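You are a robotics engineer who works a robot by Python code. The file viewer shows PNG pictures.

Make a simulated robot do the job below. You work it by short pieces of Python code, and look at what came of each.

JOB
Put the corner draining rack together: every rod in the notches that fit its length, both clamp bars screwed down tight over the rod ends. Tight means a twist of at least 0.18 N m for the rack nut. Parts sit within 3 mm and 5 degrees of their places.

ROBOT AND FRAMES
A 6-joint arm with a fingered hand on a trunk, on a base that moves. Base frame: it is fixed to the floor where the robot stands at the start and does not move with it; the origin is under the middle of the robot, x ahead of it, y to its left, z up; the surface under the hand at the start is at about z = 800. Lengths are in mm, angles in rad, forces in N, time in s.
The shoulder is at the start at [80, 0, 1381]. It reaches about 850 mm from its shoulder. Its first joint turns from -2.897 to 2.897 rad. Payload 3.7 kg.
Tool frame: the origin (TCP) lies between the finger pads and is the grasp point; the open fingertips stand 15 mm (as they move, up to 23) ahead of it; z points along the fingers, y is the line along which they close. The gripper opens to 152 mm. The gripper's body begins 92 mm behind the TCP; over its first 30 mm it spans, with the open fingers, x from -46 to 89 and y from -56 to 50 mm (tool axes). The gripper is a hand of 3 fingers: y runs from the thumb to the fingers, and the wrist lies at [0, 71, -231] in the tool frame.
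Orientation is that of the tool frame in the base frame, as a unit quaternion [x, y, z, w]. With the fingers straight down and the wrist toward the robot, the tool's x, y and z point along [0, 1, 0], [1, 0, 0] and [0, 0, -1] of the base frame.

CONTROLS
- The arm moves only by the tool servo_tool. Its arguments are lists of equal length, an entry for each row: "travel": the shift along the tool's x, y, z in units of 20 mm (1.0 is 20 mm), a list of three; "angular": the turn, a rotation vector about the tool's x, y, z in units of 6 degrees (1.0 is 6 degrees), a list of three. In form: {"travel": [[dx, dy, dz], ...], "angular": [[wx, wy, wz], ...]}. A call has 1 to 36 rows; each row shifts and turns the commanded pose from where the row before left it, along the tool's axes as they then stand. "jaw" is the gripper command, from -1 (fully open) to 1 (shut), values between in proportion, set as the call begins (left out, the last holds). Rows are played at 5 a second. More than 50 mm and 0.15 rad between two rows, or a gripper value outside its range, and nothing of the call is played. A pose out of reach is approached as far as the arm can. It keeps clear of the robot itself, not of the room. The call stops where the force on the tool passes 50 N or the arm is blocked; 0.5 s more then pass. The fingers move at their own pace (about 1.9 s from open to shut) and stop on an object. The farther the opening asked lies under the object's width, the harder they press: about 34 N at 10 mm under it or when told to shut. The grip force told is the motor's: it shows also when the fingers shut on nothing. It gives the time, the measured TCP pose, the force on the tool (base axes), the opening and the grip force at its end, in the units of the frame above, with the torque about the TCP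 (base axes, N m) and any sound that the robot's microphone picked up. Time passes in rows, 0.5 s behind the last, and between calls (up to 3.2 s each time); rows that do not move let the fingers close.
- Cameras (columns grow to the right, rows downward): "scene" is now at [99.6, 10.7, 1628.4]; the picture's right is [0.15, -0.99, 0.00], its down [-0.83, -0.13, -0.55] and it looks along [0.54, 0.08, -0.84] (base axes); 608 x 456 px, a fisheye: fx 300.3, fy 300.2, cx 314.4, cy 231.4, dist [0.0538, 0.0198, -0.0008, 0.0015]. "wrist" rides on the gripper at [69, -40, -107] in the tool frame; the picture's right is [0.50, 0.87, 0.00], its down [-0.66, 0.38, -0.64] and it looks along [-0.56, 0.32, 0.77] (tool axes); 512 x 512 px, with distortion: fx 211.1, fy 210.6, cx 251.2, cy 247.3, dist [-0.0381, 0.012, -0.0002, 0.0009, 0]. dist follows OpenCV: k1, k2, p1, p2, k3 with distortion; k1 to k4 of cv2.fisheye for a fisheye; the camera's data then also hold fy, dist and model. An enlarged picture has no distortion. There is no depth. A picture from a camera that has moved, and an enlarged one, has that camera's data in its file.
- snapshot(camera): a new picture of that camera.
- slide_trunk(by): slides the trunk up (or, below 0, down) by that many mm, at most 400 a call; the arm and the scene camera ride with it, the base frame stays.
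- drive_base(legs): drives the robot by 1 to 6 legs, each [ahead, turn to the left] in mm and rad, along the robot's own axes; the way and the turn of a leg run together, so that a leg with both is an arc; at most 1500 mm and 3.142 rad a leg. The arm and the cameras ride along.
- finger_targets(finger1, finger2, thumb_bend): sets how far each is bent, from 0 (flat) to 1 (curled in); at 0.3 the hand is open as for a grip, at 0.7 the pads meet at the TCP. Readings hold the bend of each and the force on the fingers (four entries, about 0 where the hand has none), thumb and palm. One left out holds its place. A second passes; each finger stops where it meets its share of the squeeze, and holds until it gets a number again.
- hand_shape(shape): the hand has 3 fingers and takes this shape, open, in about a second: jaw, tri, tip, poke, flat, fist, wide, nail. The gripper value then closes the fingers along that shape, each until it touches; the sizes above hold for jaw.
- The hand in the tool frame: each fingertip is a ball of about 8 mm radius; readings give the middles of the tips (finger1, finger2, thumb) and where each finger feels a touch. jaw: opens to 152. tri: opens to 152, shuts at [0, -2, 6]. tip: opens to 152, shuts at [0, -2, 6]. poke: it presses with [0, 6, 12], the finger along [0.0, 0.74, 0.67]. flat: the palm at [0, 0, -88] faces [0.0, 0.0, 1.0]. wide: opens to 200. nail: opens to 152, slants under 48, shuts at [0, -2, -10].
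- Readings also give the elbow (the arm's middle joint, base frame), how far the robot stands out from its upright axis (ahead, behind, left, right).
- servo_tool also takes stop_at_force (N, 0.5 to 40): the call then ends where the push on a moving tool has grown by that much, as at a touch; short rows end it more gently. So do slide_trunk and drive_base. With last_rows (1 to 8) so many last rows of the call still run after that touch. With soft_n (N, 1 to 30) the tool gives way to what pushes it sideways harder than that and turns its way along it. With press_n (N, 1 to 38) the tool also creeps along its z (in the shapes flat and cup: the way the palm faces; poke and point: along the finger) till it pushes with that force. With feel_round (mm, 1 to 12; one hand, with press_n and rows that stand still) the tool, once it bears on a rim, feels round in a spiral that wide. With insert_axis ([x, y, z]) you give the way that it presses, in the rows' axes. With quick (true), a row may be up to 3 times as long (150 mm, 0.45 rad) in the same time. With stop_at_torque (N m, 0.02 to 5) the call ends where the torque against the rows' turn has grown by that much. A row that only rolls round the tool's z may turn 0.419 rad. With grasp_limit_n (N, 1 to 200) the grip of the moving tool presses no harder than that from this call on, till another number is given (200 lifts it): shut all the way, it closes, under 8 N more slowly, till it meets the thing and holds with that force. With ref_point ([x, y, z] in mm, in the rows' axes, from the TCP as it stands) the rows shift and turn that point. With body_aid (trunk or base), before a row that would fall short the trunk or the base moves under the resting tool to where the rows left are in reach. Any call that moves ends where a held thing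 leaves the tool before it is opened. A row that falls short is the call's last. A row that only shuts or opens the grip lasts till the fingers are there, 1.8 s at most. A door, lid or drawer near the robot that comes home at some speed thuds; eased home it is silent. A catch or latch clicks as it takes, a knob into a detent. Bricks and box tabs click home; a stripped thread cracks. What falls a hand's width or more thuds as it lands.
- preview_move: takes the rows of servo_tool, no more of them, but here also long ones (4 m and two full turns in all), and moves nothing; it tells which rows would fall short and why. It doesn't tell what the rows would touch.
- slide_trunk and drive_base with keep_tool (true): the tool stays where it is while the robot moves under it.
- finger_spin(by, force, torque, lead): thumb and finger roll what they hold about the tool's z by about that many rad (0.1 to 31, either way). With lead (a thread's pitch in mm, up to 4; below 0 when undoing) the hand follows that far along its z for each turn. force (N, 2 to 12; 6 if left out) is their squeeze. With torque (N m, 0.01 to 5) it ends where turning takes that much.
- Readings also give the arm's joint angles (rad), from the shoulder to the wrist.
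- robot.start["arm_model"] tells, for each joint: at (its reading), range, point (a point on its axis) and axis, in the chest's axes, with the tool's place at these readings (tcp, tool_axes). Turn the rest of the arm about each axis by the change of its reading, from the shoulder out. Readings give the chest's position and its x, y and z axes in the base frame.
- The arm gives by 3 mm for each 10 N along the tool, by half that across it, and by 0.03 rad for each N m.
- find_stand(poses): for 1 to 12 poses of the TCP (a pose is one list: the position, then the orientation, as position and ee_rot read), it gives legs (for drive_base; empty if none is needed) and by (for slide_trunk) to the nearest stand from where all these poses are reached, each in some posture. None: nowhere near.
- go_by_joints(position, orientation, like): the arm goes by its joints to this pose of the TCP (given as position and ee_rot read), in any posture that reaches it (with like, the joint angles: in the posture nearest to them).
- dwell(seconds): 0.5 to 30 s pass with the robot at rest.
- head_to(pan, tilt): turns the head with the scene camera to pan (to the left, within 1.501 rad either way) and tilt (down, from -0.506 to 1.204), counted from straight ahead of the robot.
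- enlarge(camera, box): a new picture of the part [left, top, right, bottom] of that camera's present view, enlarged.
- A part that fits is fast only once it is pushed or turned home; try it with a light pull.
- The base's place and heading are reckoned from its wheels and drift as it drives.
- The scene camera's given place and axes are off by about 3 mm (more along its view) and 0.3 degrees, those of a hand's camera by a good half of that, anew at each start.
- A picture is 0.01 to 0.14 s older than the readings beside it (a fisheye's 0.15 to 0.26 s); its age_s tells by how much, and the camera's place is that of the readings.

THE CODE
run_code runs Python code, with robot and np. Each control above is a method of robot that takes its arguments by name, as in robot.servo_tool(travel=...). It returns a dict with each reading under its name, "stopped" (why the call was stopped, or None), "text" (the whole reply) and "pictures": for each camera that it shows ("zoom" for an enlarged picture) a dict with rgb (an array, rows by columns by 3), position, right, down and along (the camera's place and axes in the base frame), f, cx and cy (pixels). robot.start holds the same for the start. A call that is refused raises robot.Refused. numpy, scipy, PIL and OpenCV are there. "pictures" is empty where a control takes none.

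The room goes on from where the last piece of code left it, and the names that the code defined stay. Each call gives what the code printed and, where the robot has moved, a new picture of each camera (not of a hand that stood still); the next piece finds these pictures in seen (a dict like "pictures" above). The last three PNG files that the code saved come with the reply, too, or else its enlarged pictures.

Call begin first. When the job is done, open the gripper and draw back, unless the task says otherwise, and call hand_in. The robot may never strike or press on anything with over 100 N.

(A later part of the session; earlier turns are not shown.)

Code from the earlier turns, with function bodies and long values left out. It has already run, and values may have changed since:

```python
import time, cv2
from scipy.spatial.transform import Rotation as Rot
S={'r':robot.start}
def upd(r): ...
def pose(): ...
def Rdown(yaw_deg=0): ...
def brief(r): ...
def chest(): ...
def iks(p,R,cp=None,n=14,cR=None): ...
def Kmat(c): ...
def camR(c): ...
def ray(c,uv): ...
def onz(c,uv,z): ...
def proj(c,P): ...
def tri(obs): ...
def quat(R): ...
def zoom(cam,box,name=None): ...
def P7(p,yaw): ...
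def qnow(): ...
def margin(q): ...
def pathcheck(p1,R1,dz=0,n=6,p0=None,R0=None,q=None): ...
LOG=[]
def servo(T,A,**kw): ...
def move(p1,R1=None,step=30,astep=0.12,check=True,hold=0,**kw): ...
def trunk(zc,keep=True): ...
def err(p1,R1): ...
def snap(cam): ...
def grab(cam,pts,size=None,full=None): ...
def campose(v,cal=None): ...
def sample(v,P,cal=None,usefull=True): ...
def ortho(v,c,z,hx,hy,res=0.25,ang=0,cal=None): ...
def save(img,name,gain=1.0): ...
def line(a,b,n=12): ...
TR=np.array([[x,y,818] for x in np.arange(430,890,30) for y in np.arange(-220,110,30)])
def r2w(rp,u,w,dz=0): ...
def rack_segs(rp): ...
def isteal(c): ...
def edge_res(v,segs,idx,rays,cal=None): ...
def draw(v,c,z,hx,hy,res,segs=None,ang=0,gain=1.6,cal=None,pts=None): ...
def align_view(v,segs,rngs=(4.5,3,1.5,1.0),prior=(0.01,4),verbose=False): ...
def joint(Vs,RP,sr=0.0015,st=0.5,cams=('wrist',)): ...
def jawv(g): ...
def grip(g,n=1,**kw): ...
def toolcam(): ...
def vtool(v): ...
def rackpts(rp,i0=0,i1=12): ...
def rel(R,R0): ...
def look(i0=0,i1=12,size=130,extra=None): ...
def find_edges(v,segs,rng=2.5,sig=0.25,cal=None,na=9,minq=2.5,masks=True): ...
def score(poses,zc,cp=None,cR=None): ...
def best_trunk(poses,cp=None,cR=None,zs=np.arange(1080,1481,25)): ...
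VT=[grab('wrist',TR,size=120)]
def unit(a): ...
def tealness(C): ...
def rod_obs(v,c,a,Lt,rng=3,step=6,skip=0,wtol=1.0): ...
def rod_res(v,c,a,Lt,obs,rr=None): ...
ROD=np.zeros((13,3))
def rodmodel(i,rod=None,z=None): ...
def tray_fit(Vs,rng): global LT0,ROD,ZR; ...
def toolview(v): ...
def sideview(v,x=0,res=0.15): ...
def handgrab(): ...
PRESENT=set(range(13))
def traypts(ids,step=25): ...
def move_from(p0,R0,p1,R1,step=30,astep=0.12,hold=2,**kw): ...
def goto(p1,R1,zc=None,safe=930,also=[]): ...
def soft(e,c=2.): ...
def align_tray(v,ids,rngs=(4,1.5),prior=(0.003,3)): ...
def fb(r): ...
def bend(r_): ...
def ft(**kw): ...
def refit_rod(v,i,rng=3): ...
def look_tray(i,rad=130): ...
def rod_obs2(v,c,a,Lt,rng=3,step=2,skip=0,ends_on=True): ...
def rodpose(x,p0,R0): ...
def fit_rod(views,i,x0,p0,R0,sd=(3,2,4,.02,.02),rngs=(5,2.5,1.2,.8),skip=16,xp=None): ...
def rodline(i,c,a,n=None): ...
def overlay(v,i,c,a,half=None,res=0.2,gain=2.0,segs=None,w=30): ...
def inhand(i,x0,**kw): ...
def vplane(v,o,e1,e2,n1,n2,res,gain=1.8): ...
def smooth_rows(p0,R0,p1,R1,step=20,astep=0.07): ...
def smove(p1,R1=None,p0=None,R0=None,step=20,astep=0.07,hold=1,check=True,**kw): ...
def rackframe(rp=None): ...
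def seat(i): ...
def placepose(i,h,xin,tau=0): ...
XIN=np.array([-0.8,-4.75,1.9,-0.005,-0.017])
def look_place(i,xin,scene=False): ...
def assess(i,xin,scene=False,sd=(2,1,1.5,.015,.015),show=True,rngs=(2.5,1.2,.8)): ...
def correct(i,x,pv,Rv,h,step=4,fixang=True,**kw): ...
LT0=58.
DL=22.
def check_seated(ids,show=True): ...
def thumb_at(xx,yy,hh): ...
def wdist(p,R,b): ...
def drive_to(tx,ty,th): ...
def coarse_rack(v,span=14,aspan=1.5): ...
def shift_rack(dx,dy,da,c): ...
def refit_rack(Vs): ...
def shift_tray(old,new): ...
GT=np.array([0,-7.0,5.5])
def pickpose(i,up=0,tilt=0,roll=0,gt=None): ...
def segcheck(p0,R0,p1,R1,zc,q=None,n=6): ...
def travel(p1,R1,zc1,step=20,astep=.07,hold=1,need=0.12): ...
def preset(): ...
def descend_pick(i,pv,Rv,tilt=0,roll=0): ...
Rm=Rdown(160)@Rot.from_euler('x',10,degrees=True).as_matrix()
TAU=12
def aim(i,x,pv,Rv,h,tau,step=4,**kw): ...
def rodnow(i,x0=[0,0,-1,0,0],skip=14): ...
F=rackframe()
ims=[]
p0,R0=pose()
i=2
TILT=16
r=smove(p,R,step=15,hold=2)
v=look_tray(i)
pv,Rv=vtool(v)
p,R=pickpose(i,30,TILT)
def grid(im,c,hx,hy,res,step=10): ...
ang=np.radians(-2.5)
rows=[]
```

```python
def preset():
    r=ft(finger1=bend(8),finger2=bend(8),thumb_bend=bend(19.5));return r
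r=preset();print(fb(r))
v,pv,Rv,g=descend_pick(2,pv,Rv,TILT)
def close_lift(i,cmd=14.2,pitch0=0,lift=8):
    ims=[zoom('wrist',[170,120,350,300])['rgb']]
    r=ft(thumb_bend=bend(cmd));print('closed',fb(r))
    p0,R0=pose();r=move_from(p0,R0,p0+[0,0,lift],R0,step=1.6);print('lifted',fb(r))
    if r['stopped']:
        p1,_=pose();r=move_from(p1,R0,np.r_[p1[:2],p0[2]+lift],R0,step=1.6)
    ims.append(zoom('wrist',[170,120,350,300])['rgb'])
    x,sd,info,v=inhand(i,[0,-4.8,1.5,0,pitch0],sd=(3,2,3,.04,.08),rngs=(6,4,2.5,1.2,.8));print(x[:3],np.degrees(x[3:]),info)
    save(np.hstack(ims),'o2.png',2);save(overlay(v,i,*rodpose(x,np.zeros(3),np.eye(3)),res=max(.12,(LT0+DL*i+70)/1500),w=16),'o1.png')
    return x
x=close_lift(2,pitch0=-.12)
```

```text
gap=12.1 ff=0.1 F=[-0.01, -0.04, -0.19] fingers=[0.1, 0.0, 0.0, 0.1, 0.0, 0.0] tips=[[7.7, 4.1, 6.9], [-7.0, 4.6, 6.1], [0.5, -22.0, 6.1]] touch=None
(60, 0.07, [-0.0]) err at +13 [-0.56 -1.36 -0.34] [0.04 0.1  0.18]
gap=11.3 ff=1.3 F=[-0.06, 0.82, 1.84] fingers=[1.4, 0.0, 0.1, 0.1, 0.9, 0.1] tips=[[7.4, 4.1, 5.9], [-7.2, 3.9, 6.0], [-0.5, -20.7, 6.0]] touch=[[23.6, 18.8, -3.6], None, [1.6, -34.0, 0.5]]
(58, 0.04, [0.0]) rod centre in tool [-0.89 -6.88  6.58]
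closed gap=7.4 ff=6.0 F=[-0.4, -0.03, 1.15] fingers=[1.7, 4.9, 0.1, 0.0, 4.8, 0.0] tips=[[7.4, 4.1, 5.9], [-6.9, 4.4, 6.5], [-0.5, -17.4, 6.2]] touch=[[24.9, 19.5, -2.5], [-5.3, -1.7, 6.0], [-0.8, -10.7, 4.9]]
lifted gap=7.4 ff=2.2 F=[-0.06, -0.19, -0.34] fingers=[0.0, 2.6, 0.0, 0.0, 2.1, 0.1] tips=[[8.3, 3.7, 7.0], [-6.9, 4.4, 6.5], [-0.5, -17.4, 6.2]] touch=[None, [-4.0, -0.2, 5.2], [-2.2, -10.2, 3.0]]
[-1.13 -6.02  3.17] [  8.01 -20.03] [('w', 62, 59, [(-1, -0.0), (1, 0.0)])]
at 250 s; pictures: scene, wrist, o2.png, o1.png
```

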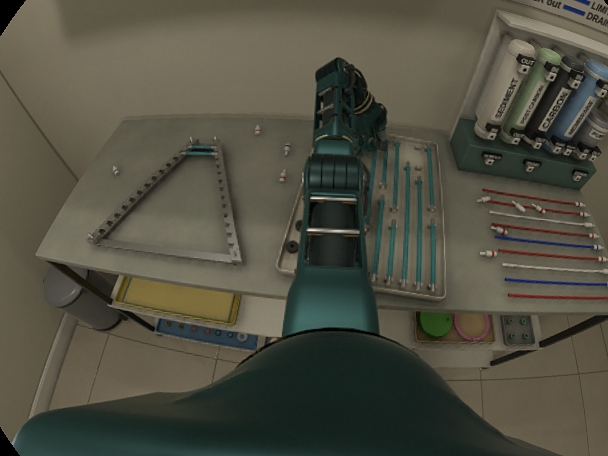

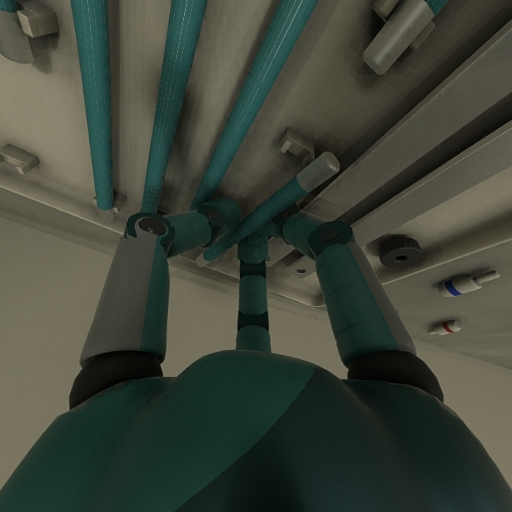

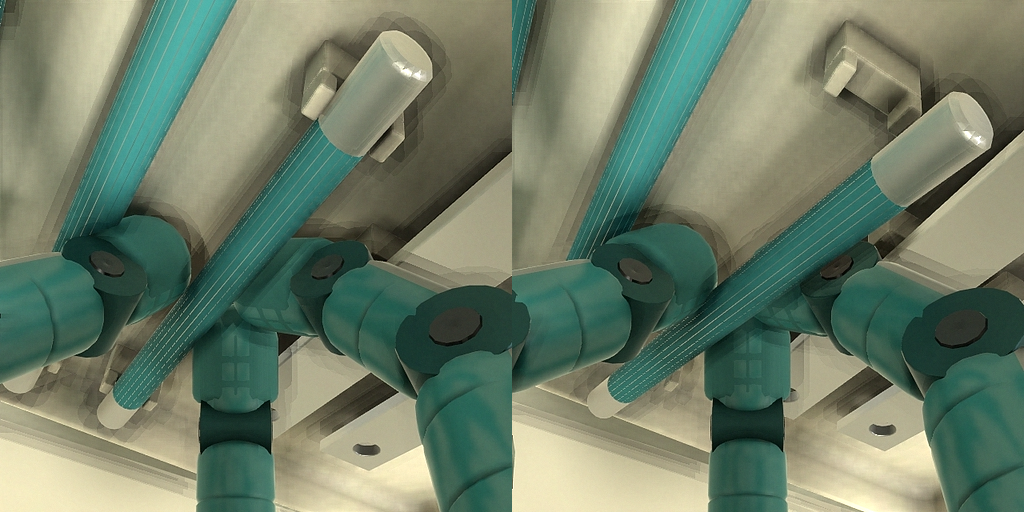

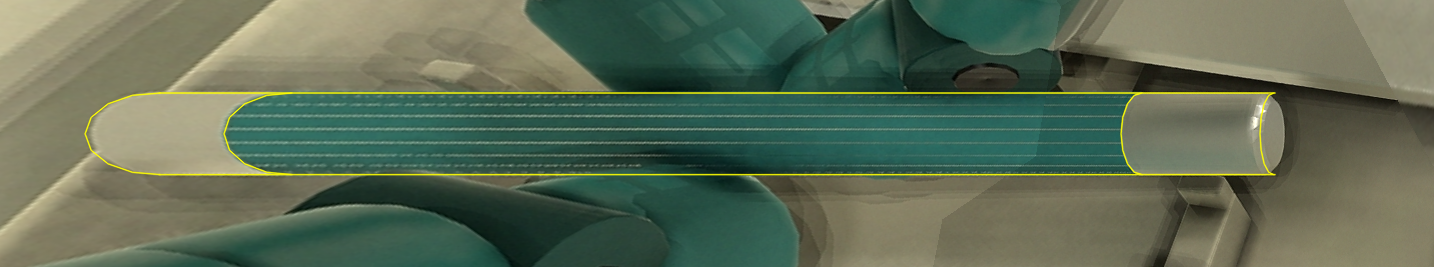

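```python
r=upd(robot.dwell(seconds=4));print(fb(r))
x,sd,info,v=inhand(2,x,sd=(3,2,3,.06,.15),rngs=(8,6,4,2.5,1.2,.8));print(x[:3],np.degrees(x[3:]),info)
save(overlay(v,2,*rodpose(x,np.zeros(3),np.eye(3)),res=.14,w=16),'o1.png');save(zoom('wrist',[170,120,350,300])['rgb'],'o2.png',2)
```

```text
gap=6.4 ff=0.1 F=[0.09, 0.03, -0.13] fingers=[0.0, 0.1, 0.1, 0.0, 0.5, 0.1] tips=[[8.0, 5.1, 7.6], [-5.5, 4.3, 7.0], [0.1, -15.6, 6.0]] touch=[None, None, [-0.9, -9.7, -0.4]]
[ 1.52 -5.26 -1.73] [ 6.78 -8.46] [('w', 74, 64, [(-1, -0.0), (1, 0.0)])]
at 254 s; pictures: scene, wrist, o1.png, o2.png
```

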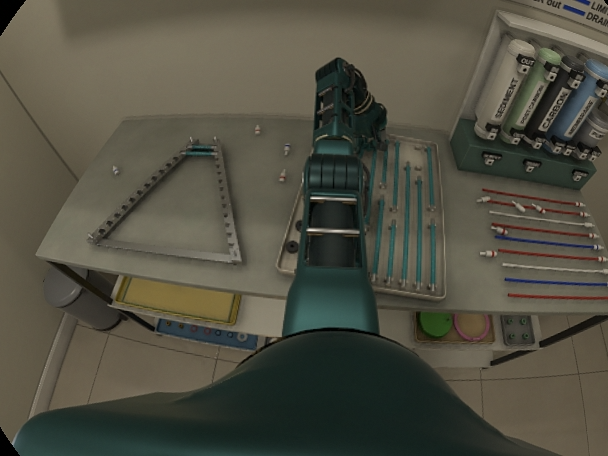

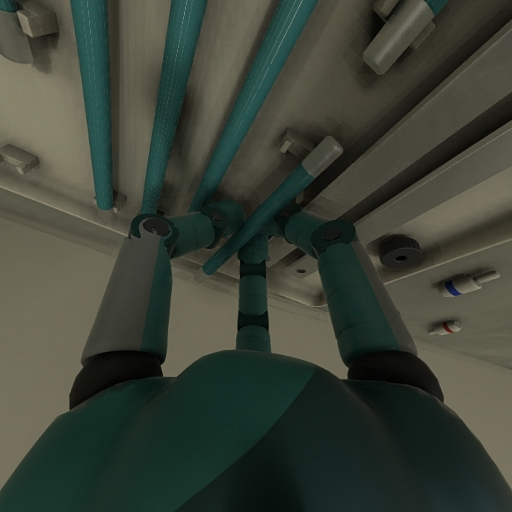

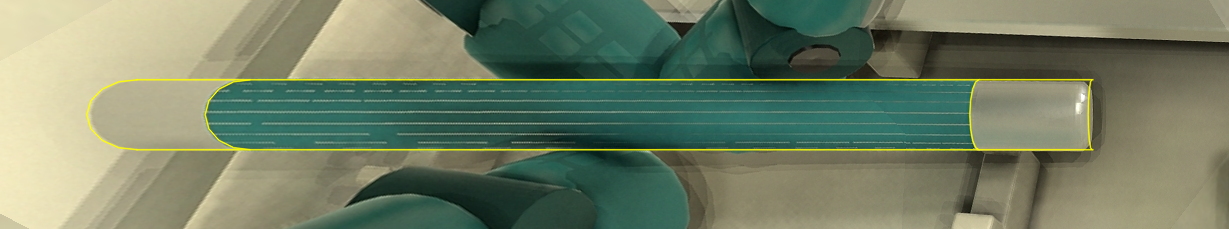

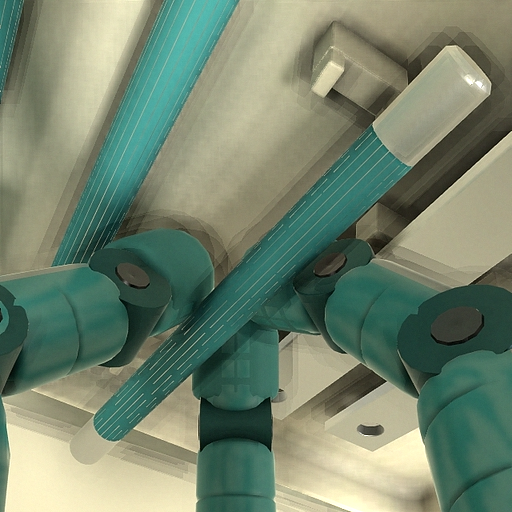

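```python
PRESENT.discard(2)
p0,R0=pose();r=smove(p0+[0,0,30],step=5)
r=smove([750,20,890],Rdown(92),step=12,astep=.035);print(brief(r))
r=travel([680,280,885],Rm,1130);print(brief(r),r['elbow'])
x,sd,info,v=inhand(2,x,sd=(3,2,3,.06,.1),rngs=(8,6,4,2.5,1.2,.8));print(x[:3],np.degrees(x[3:]),info,fb(r))
save(overlay(v,2,*rodpose(x,np.zeros(3),np.eye(3)),res=.14,w=16),'o2.png')
```

```text
t=259.3 pos=[749.6, 20.1, 890.8] q=[-0.017, 1.0, 0.003, 0.002] F=[-0.7, -0.1, 0.4] T=[0.01, 0.02, 0.0] gap=7.2 ff=0.6 stop=None
Traceback (most recent call last):
  File "code62", line 5, in <module>
    r=travel([680,280,885],Rm,1130);print(brief(r),r['elbow'])
  File "code49", line 33, in travel
    if sc_<=0.04: raise RuntimeError(f'no way {opts} {max(opts2)}')
                  ^^^^^^^^^^^^^^^^^^^^^^^^^^^^^^^^^^^^^^^^^^^^^^^^^
RuntimeError: no way [(np.float64(-0.0028945674053470973), 0), (np.float64(-0.0028945674053470973), 1), (np.float64(-0.0028945674053470973), 0.5), (np.float64(-0.0028945674053470973), 0.25), (np.float64(-0.0028945674053470973), 0.75)] (np.float64(-0.0028945674053470973), 1190, 0.3, 1)
at 259 s; pictures: scene, wrist
```

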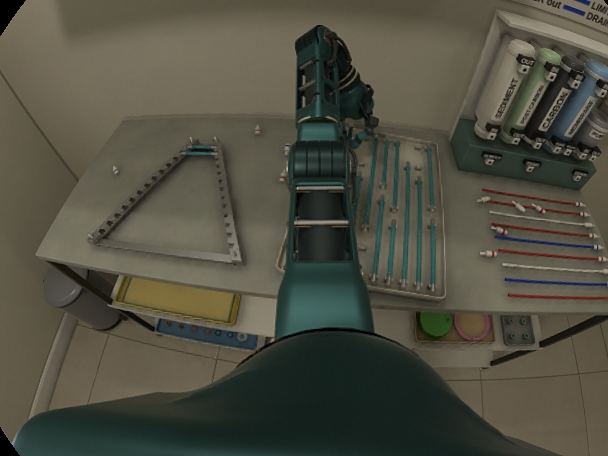

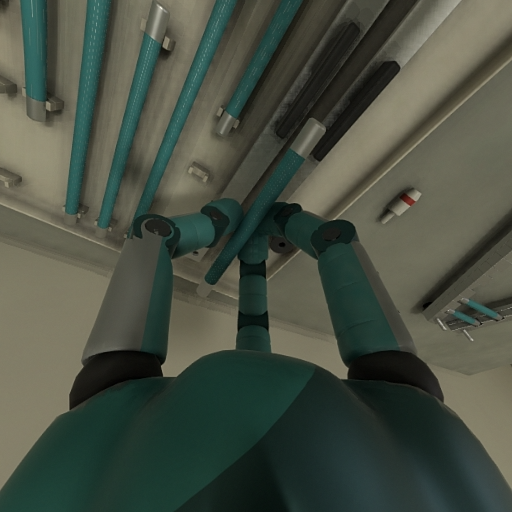

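```python
print(S['r']['joint angles']);r=trunk(1180);print(r['joint angles'],r['position'])
r=travel([680,280,885],Rm,1180);print(brief(r),r['elbow'])
x,sd,info,v=inhand(2,x,sd=(3,2,3,.06,.1),rngs=(8,6,4,2.5,1.2,.8));print(x[:3],np.degrees(x[3:]),info,fb(r))
save(overlay(v,2,*rodpose(x,np.zeros(3),np.eye(3)),res=.14,w=16),'o2.png')
for zc in (1100,1140,1180): print(zc,score([placepose(2,3,XIN,TAU),placepose(2,45,XIN,TAU),placepose(2,45,x,TAU)],zc))
```

```text
[-0.161, 1.285, 0.0, 0.756, -0.775, -2.009, -1.784]
[-0.161, 1.154, 0.0, 0.717, -0.73, -1.887, -1.66] [747.9, 20.7, 888.8]
t=265.9 pos=[681.0, 279.2, 884.7] q=[-0.573, 0.815, -0.072, 0.048] F=[-0.5, 0.7, -0.2] T=[-0.03, 0.01, -0.01] gap=7.2 ff=0.1 stop=None [392.1, 166.7, 990.3]
[ 2.17 -5.66  0.39] [1.4  4.87] [('w', 50, 50, [(-1, 0.0), (1, -0.0)])] gap=7.2 ff=0.1 F=[-0.5, 0.7, -0.2] fingers=[0.0, 0.0, 0.0, 0.1, 0.2, 0.0] tips=[[8.0, 5.1, 7.6], [-5.5, 4.3, 7.0], [-0.1, -16.4, 7.2]] touch=None
1100 0.317328400916654
1140 0.2748589693494146
1180 -0.002583667697730298
at 266 s; pictures: scene, wrist, o2.png
```

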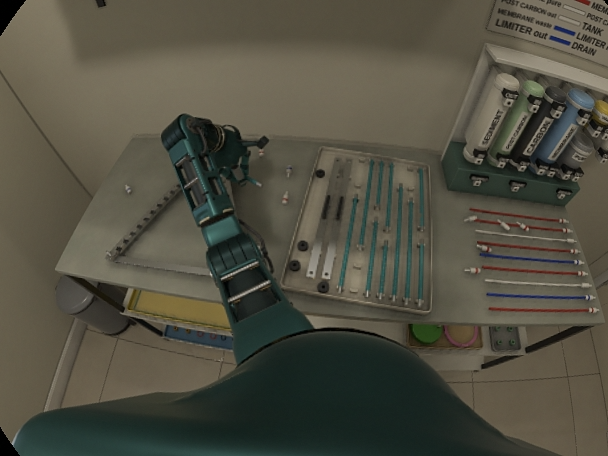

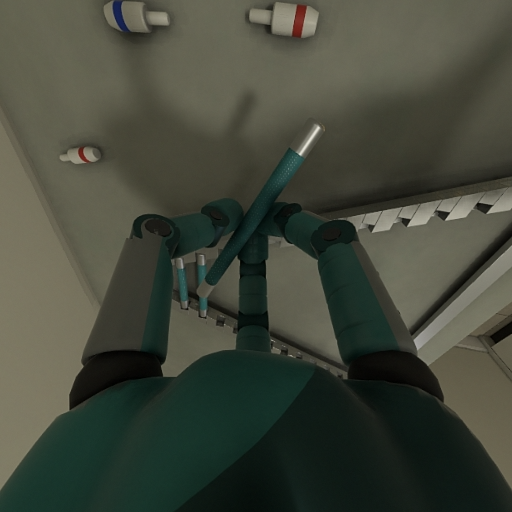

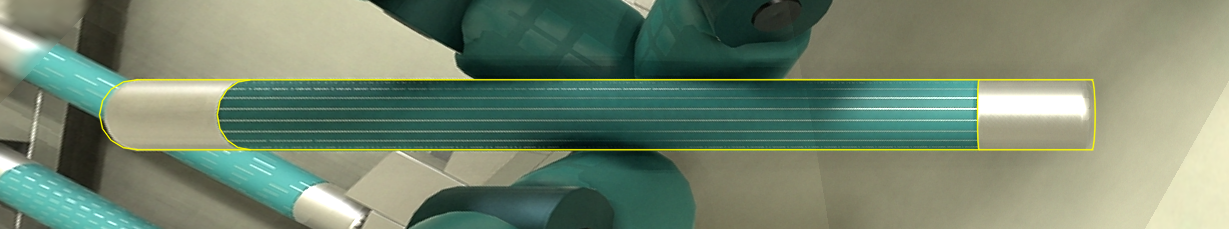

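```python
p,R=placepose(2,50,x,TAU);r=travel(p,R,1120,step=15,astep=.05)
p,R=placepose(2,24,x,TAU);r=smove(p,R,step=8,hold=2)
x,pv,Rv,d,al,vs=assess(2,x,sd=(3,2,3,.05,.05),rngs=(6,4,2.5,1.2,.8))
r=aim(2,x,pv,Rv,15,TAU)
x,pv,Rv,d,al,vs=assess(2,x,sd=(3,2,3,.05,.05),rngs=(4,2.5,1.2,.8))
```

```text
q [(35, 0.034)] inhand [ 2.04 -5.53  0.81] [1.39 5.82] sd [0.18 0.19 0.59] [('w', 62, 55, [(-1, 0.0), (1, -0.0)])]
  rod vs seat: along -0.13 toward robot -1.09 height 22.99 | right end: near -1.27 h 21.88 | left end: near -0.92 h 24.10
q [(34, 0.038)] inhand [ 2.04 -5.57  0.8 ] [1.39 5.86] sd [0.17 0.19 0.59] [('w', 62, 62, [(-1, 0.0), (1, -0.0)])]
  rod vs seat: along -0.11 toward robot -0.74 height 15.45 | right end: near -0.89 h 15.50 | left end: near -0.60 h 15.39
at 273 s; pictures: scene, wrist, o1.png
```

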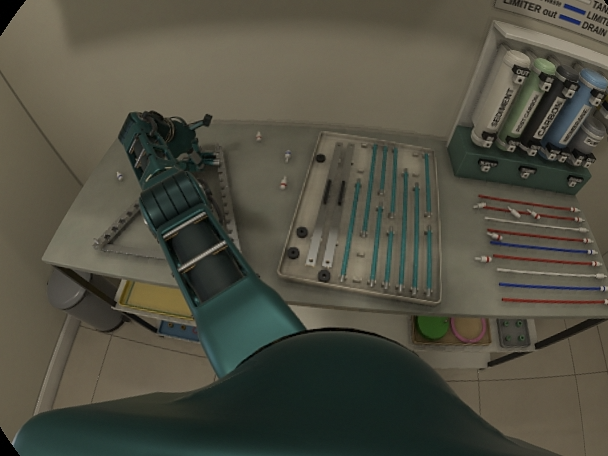

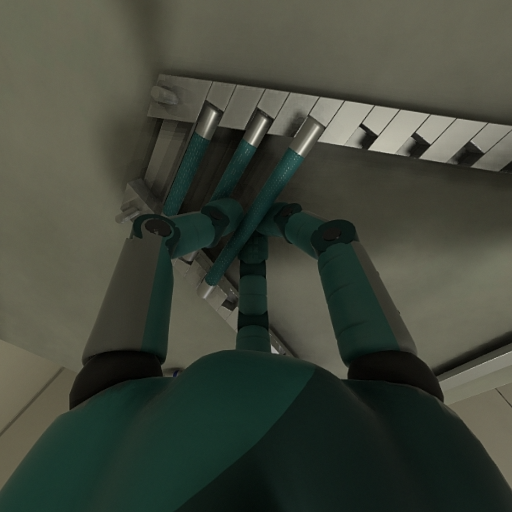

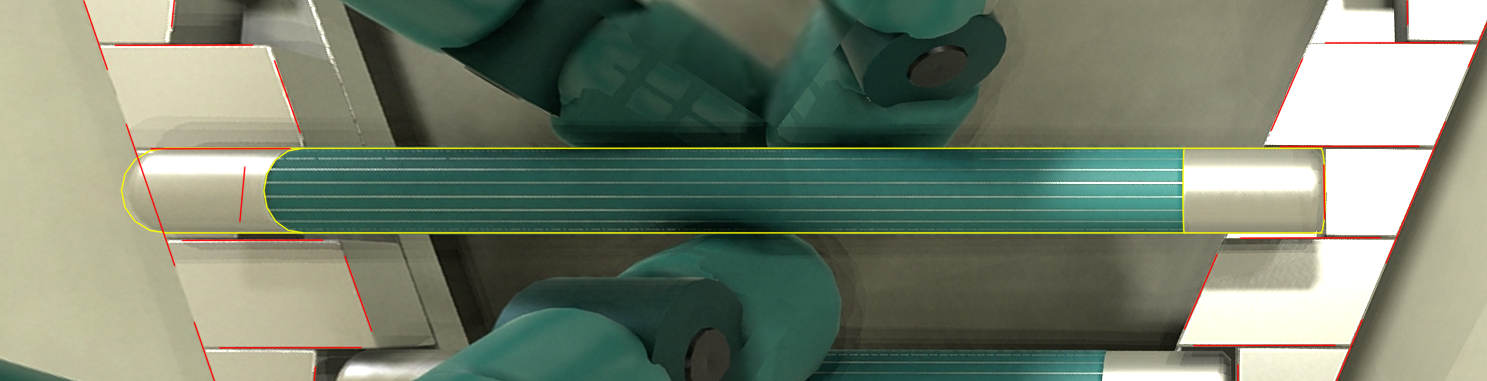

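```python
def release(i):
    F=rackframe();ims=[zoom('wrist',[180,120,350,290])['rgb']]
    r=ft(finger1=bend(24),finger2=bend(24));print('open',fb(r));ims.append(zoom('wrist',[180,120,350,290])['rgb'])
    p0,R0=pose();r=move_from(p0,R0,p0-F[:,1]*3+[0,0,4],R0,step=1.3,hold=2);print('slant',fb(r));ims.append(zoom('wrist',[180,120,350,290])['rgb'])
    xs,vs=rodnow(i);save(np.hstack(ims),'o2.png',2);return xs
r=aim(2,x,pv,Rv,11.5,TAU)
x,pv,Rv,d,al,vs=assess(2,x)
if abs(d[0])<0.8:
    r=aim(2,x,pv,Rv,6,TAU,step=2,stop_at_force=2.5);print(fb(r))
    x,pv,Rv,d,al,vs=assess(2,x)
    hl=(LT0+DL*2+32)/2
    if abs(d[0])<1.2 and -d[2]+abs(al[2])*hl<8.3: xs=release(2)
```

```text
q [(35, 0.05)] inhand [ 2.09 -5.68  0.66] [1.4  5.69] sd [0.15 0.15 0.47] [('w', 63, 60, [(-1, 0.01), (1, -0.0)])]
  rod vs seat: along 0.62 toward robot -0.15 height 12.26 | right end: near -0.24 h 12.44 | left end: near -0.06 h 12.09
gap=7.4 ff=0.7 F=[0.38, -0.03, -0.54] fingers=[0.0, 0.1, 0.0, 0.0, 0.2, 0.0] tips=[[8.0, 5.1, 7.6], [-5.5, 4.3, 7.0], [0.1, -16.2, 6.4]] touch=None
q [(33, 0.038)] inhand [ 2.17 -5.72  0.13] [1.31 5.32] sd [0.16 0.16 0.49] [('w', 72, 70, [(-1, 0.01), (1, -0.01)])]
  rod vs seat: along -0.43 toward robot 0.60 height 6.27 | right end: near 0.50 h 6.91 | left end: near 0.71 h 5.64
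open gap=16.4 ff=0.2 F=[0.32, -0.11, -0.13] fingers=[0.0, 0.1, 0.0, 0.0, 0.1, 0.1] tips=[[17.6, 9.5, 5.6], [-15.6, 8.6, 3.9], [0.1, -16.2, 6.4]] touch=None
slant gap=21.0 ff=0.0 F=[0.06, 0.21, 0.13] fingers=[0.0, 0.1, 0.0, 0.0, 0.0, 0.1] tips=[[21.9, 11.7, 6.7], [-20.9, 11.5, 5.7], [0.1, -16.2, 6.4]] touch=None
rod 2 vs seat [0.41 0.67 0.26] [0.17 0.29] [('w', 75, 71, [(-1, -0.0), (1, 0.0)])]
at 278 s; pictures: scene, wrist, o1.png, o2.png
```

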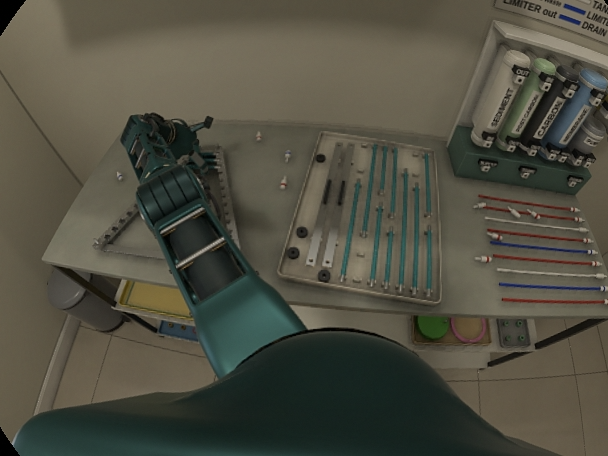

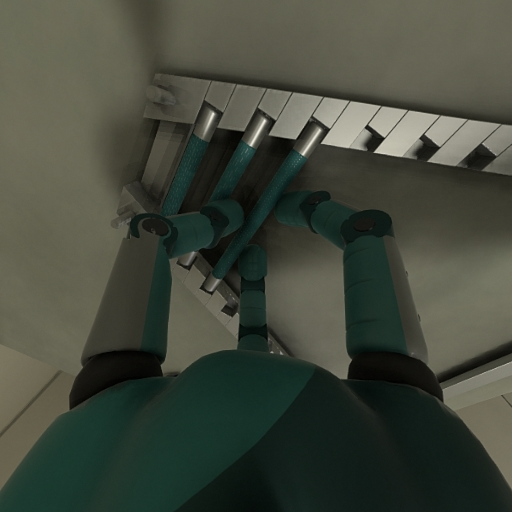

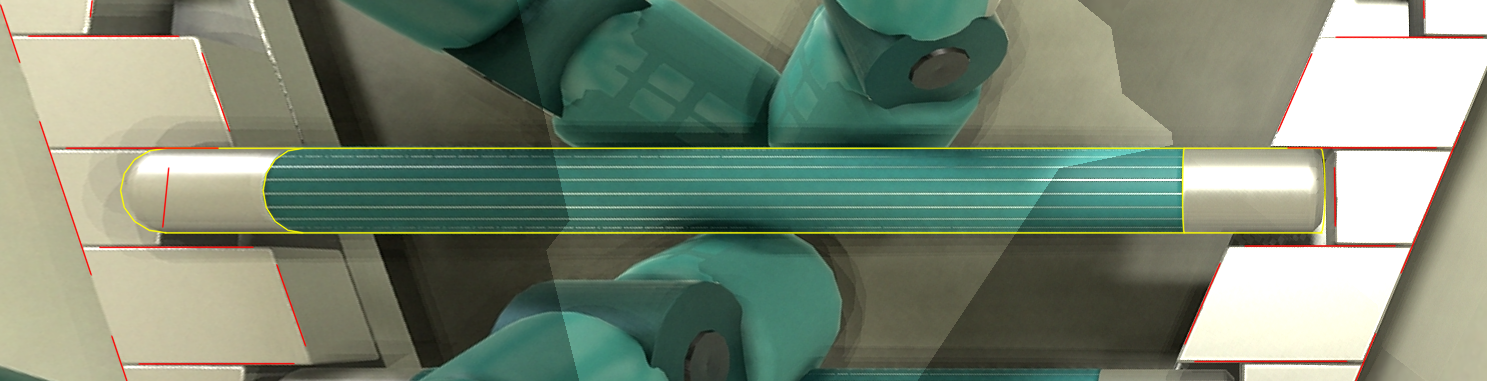

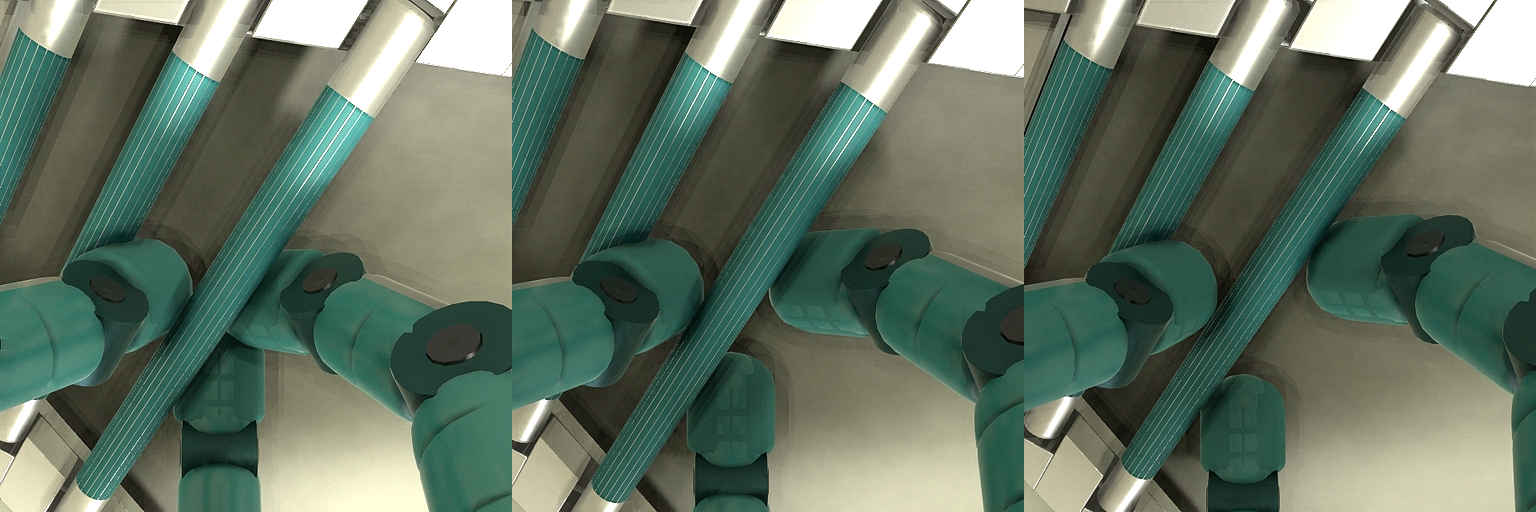

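```python
def leave(h=45):
    p0,R0=pose();move_from(p0,R0,p0+[0,0,4],R0,step=2,hold=0);return smove(p0+[0,0,h+4],R0,step=10,hold=1)
def tips(n=1):
    return np.array(S['r']['fingertips'])
def preset(fc=13,D=26.0):
    r=ft(finger1=bend(fc),finger2=bend(fc),thumb_bend=bend(D-(fc+1.3)/2-1.3));r=upd(robot.dwell(seconds=.5));return r
r=leave();r=preset();print(fb(r))
def to_pick(i,tilt=0):
    global GT
    zc,s=best_trunk([pickpose(i,0,tilt),pickpose(i,70,tilt)],zs=np.arange(1080,1441,30));print('trunk',zc,s)
    p,R=pickpose(i,70,tilt);r=travel(p,R,zc,step=35,astep=.12)
    t=tips();yf=t[:2,1].mean();GT=np.array([t[:,0].mean()*0,((yf-6.4)+(t[2,1]+7.3))/2,5.5]);print('tips',t.ravel(),'D',yf-t[2,1],'GT',GT)
    p,R=pickpose(i,30,tilt);r=smove(p,R,step=15,hold=2)
    v=look_tray(i);print(v['q'],v['adj'][3:],np.degrees(v['adj'][:3]));print(ROD[i].copy(),refit_rod(v,i),ROD[i]);pv,Rv=vtool(v);p,R=pickpose(i,30,tilt);print('err',pv-p,rel(Rv,R))
    save(overlay(v,i,*rodmodel(i),res=max(.15,(LT0+DL*i+70)/1500),w=40),'o3.png');return v,pv,Rv
v,pv,Rv=to_pick(3)
v,pv,Rv,g=descend_pick(3,pv,Rv,0)
```

```text
gap=12.0 ff=0.1 F=[0.19, 0.15, -0.13] fingers=[0.0, 0.0, 0.0, 0.1, 0.0, 0.0] tips=[[12.0, 7.1, 5.9], [-12.1, 7.0, 6.0], [-1.1, -16.8, 5.9]] touch=None
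trunk 1440 0.2928206872966539
tips [ 12.    7.1   5.9 -12.1   7.    6.   -1.1 -16.8   5.9] D 23.85 GT [-0.   -4.43  5.5 ]
(134, 0.08, [0.0, -0.0, -0.2, 0.2, -0.1, -0.0, 0.0, -0.1, 0.1]) [ 0.47  0.87 -0.07] [-0.19 -0.08 -0.13]
[ 514.35 -104.83   -0.04] (40, 2) [ 514.29 -104.74   -0.04]
err [0.56 0.11 0.83] [-0.13  0.26 -0.3 ]
(126, 0.09, [0.0, 0.0, -0.3, -0.0, 0.0, 0.1]) err at +13 [ 0.26  0.81 -0.52] [-0.08 -0.13  0.25]
gap=13.4 ff=0.1 F=[-0.13, -0.16, 0.08] fingers=[0.1, 0.2, 0.0, 0.0, 0.5, 0.0] tips=[[12.6, 7.4, 5.7], [-13.2, 7.9, 6.4], [-0.2, -18.0, 6.2]] touch=[None, None, [0.5, -10.0, 5.0]]
(140, 0.09, [0.0, -0.0, -0.3, 0.0, 0.1]) rod centre in tool [ 0.83 -4.64  6.16]
at 298 s; pictures: scene, wrist, o3.png
```

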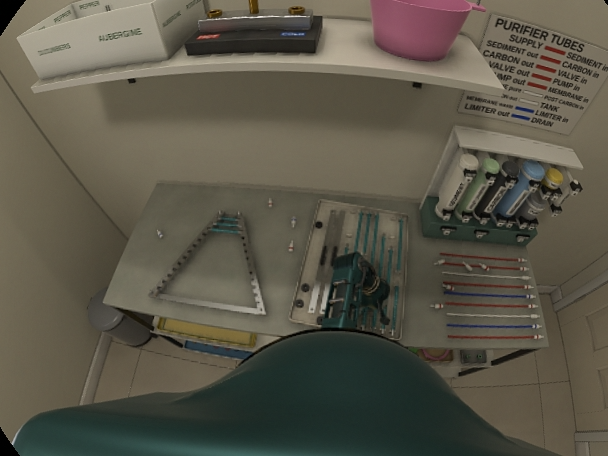

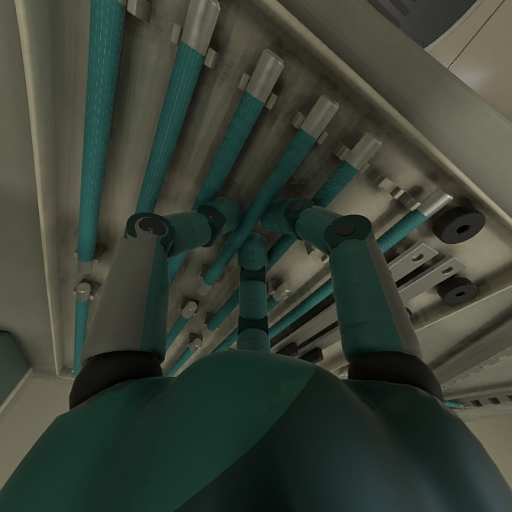

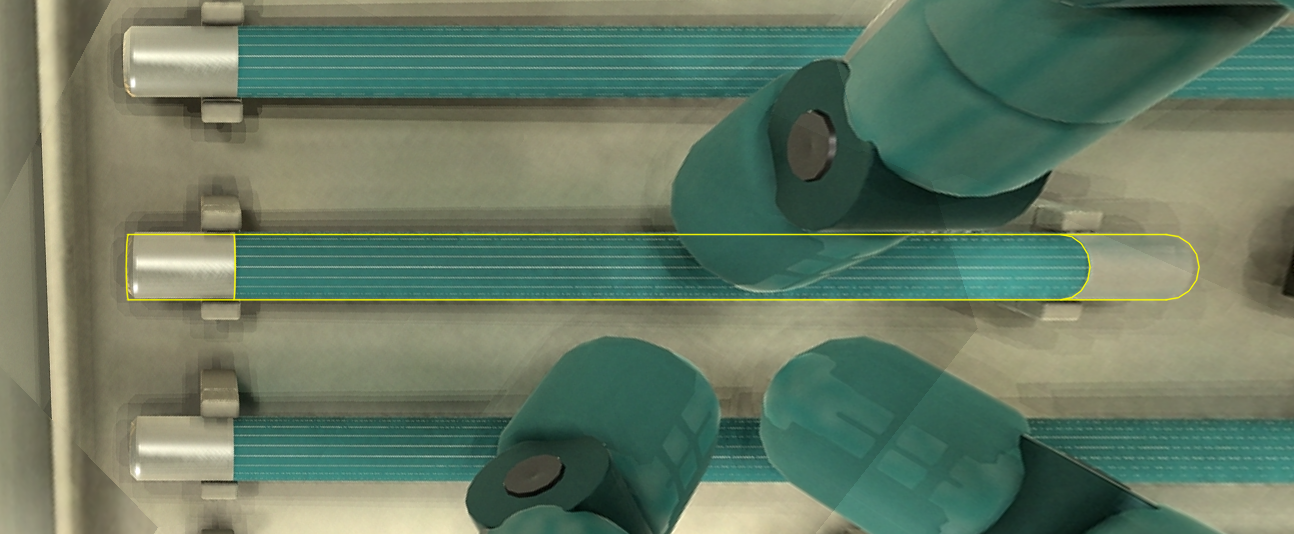

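```python
def close_lift(i,g,D=20.3,pitch0=0,lift=8):
    ims=[]
    if g[2]>5.4: r=servo([[0,0,(g[2]-4.9)/20],[0,0,0]],[[0,0,0]]*2)
    yf=tips()[:2,1].mean();ims.append(zoom('wrist',[170,120,350,300])['rgb'])
    r=ft(thumb_bend=bend(D-yf-0.9));print('closed',fb(r))
    for k in range(3):
        if max(r['finger forces'])<1.0: break
        r=upd(robot.dwell(seconds=1.5));print(' wait',fb(r))
    p0,R0=pose();r=move_from(p0,R0,p0+[0,0,lift],R0,step=1.6);print('lifted',fb(r))
    if r['stopped']:
        p1,_=pose();r=move_from(p1,R0,np.r_[p1[:2],p0[2]+lift],R0,step=1.6)
    if max(r['finger forces'])>0.8: r=upd(robot.dwell(seconds=3));print(' wait',fb(r))
    ims.append(zoom('wrist',[170,120,350,300])['rgb'])
    x,sd,info,v=inhand(i,[0,tips()[:2,1].mean()-10,1,0,pitch0],sd=(3,2,3,.04,.08),rngs=(6,4,2.5,1.2,.8));print('inhand',x[:3],np.degrees(x[3:]),info)
    save(np.hstack(ims),'o2.png',2);save(overlay(v,i,*rodpose(x,np.zeros(3),np.eye(3)),res=max(.12,(LT0+DL*i+70)/1500),w=16),'o1.png')
    return x
x=close_lift(3,g)
```

```text
closed gap=9.0 ff=0.2 F=[-0.12, -0.39, -0.14] fingers=[0.0, 0.0, 0.1, 0.0, 0.2, 0.1] tips=[[10.5, 6.5, 5.4], [-11.4, 6.5, 6.4], [-0.4, -16.5, 5.1]] touch=None
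lifted gap=6.4 ff=1.3 F=[-0.39, 0.13, -0.27] fingers=[0.5, 0.2, 0.0, 0.1, 0.6, 0.0] tips=[[9.6, 6.4, 5.0], [-13.4, 7.1, 7.4], [0.4, -12.9, 6.6]] touch=[[9.7, 0.4, 1.4], None, [0.8, -8.0, -0.6]]
inhand [ 0.31 -3.31  1.77] [-4.2   3.38] [('w', 86, 77, [(-1, 0.01), (1, -0.0)])]
at 302 s; pictures: scene, wrist, o2.png, o1.png
```

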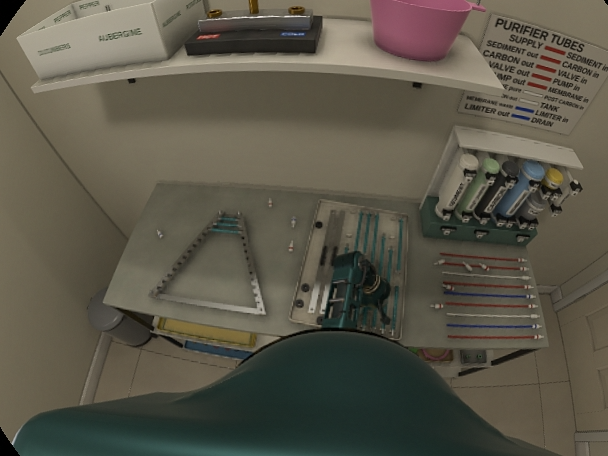

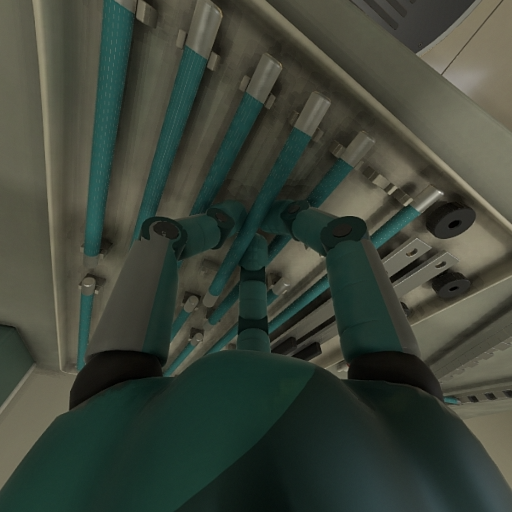

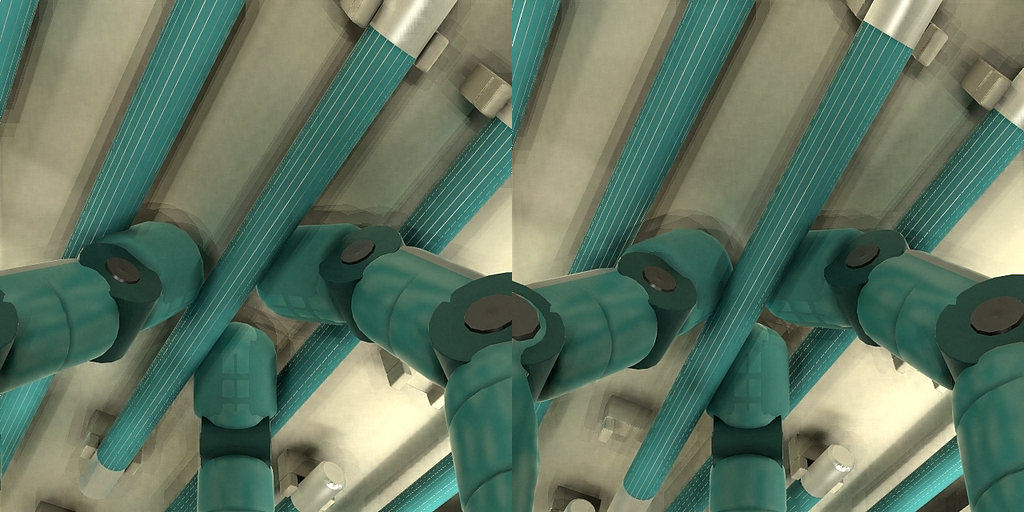

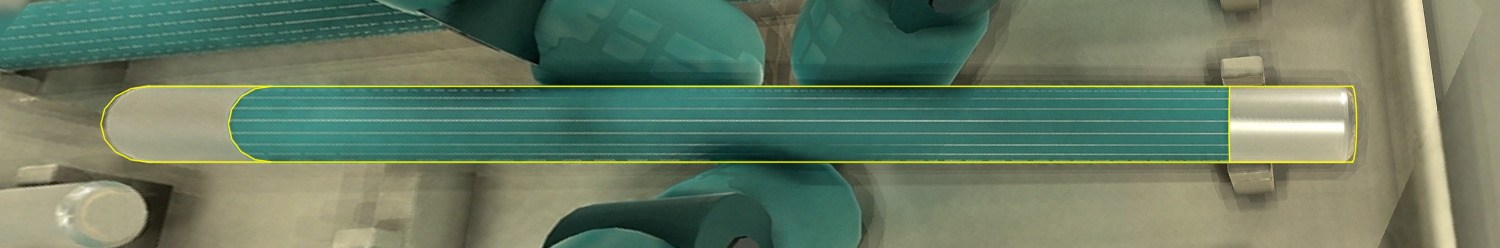

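```python
def carry(i,x,tau):
    PRESENT.discard(i)
    p0,R0=pose();r=smove(np.r_[p0[:2],885],step=6);print(fb(r))
    zc,s=best_trunk([placepose(i,3,XIN,tau),placepose(i,60,XIN,tau)],zs=np.arange(1110,1441,30));print('trunk',zc,s)
    Rr=rackframe()@Rot.from_euler('x',tau,degrees=True).as_matrix()
    p=seat(i)+[0,0,66];r=travel(p,Rr,zc);print(brief(r),fb(r))
    x,sd,info,v=inhand(i,x,sd=(3,2,3,.06,.1),rngs=(8,6,4,2.5,1.2,.8));print('inhand',x[:3],np.degrees(x[3:]),sd[:3],info)
    save(overlay(v,i,*rodpose(x,np.zeros(3),np.eye(3)),res=max(.12,(LT0+DL*i+70)/1500),w=16),'o3.png')
    return x
x=carry(3,x,TAU)
```

```text
STOP stopped in row 2: the held thing left the tool; the commanded pose is now the measured one
gap=9.6 ff=1.0 F=[-0.2, 0.3, 0.7] fingers=[0.4, 0.3, 0.0, 0.0, 0.5, 0.0] tips=[[12.0, 6.4, 5.9], [-12.6, 6.8, 5.5], [-0.2, -14.9, 6.4]] touch=[None, None, [1.1, -9.3, 2.4]]
trunk 1110 0.5539928605305212
STOP stopped in row 8: the held thing left the tool; the commanded pose is now the measured one
t=313.4 pos=[680.8, 406.7, 887.4] q=[0.72, -0.686, 0.071, -0.076] F=[0.3, 0.2, 0.6] T=[-0.01, 0.01, 0.01] gap=8.7 ff=0.2 stop=None gap=8.7 ff=0.2 F=[0.3, 0.2, 0.6] fingers=[0.0, 0.0, 0.0, 0.0, 0.0, 0.0] tips=[[12.0, 6.4, 5.9], [-11.3, 6.7, 6.0], [0.7, -14.7, 6.2]] touch=None
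inhand [ 1.76  1.81 -1.63] [-5.86  4.69] [2.96 0.82 2.78] [('w', 5, 4, [])]
at 313 s; pictures: scene, wrist, o3.png
```

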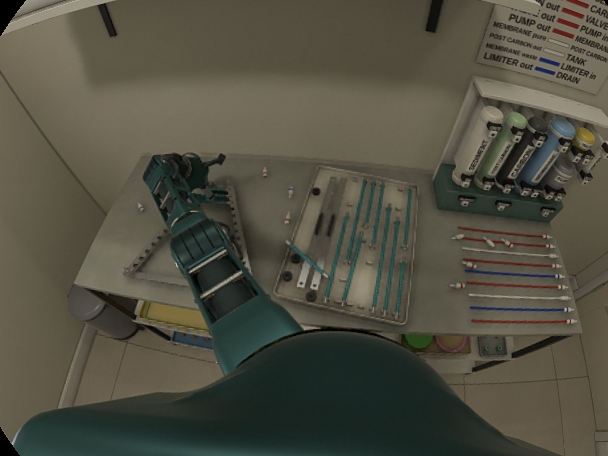

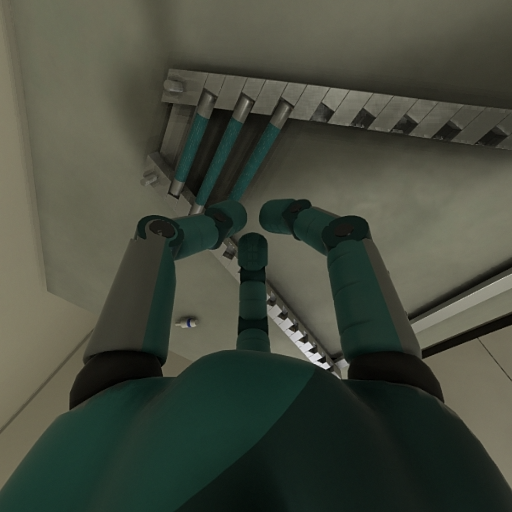

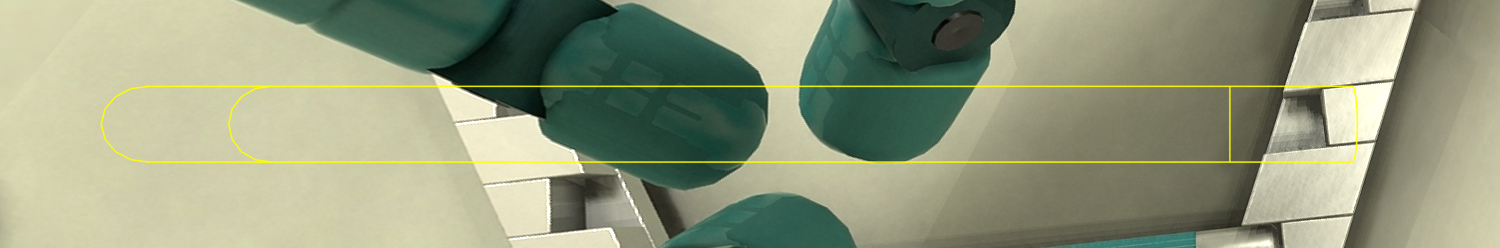

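```python
for l in LOG[-8:]: print(l)
vs1=grab('scene',TR,size=100)
save(draw(vs1,[655,-60],818,250,185,0.45,None,0),'o1.png')
save(zoom('scene',[270,215,360,305])['rgb'],'o2.png',1.6)
```

```text
t=296.3 pos=[513.3, -101.2, 833.1] q=[0.019, 1.0, 0.001, 0.0] F=[0.3, 0.0, -0.1] T=[0.0, -0.01, 0.01] gap=11.9 ff=0.1 stop=None
t=297.8 pos=[514.8, -100.8, 822.1] q=[0.019, 1.0, 0.001, -0.001] F=[-1.4, -0.7, -0.2] T=[0.01, 0.02, -0.02] gap=13.4 ff=0.1 stop=None
t=298.3 pos=[513.6, -100.6, 822.0] q=[0.019, 1.0, 0.001, -0.001] F=[0.4, -0.2, 0.1] T=[-0.02, -0.03, -0.01] gap=13.3 ff=0.1 stop=None
t=299.6 pos=[513.8, -100.4, 821.9] q=[0.019, 1.0, 0.001, -0.001] F=[-0.3, 0.3, -0.4] T=[-0.01, 0.0, 0.0] gap=9.0 ff=0.2 stop=None
t=301.5 pos=[514.3, -100.2, 829.6] q=[0.019, 1.0, 0.001, -0.001] F=[0.1, 0.1, -0.2] T=[0.0, 0.0, 0.0] gap=6.4 ff=1.3 stop=None
t=302.3 pos=[514.3, -100.2, 829.4] q=[0.019, 1.0, 0.001, -0.001] F=[-0.2, 0.3, 0.7] T=[-0.03, -0.02, 0.0] gap=9.6 ff=1.0 stop=stopped in row 2: the held thing left the tool; the commanded pose is now the measured one
t=304.5 pos=[545.4, -9.9, 840.9] q=[-0.128, 0.992, -0.014, 0.016] F=[0.1, 0.3, 0.3] T=[-0.02, 0.03, 0.01] gap=9.9 ff=0.4 stop=stopped in row 8: the held thing left the tool; the commanded pose is now the measured one
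t=313.4 pos=[680.8, 406.7, 887.4] q=[0.72, -0.686, 0.071, -0.076] F=[0.3, 0.2, 0.6] T=[-0.01, 0.01, 0.01] gap=8.7 ff=0.2 stop=None
at 313 s; pictures: o1.png, o2.png
```

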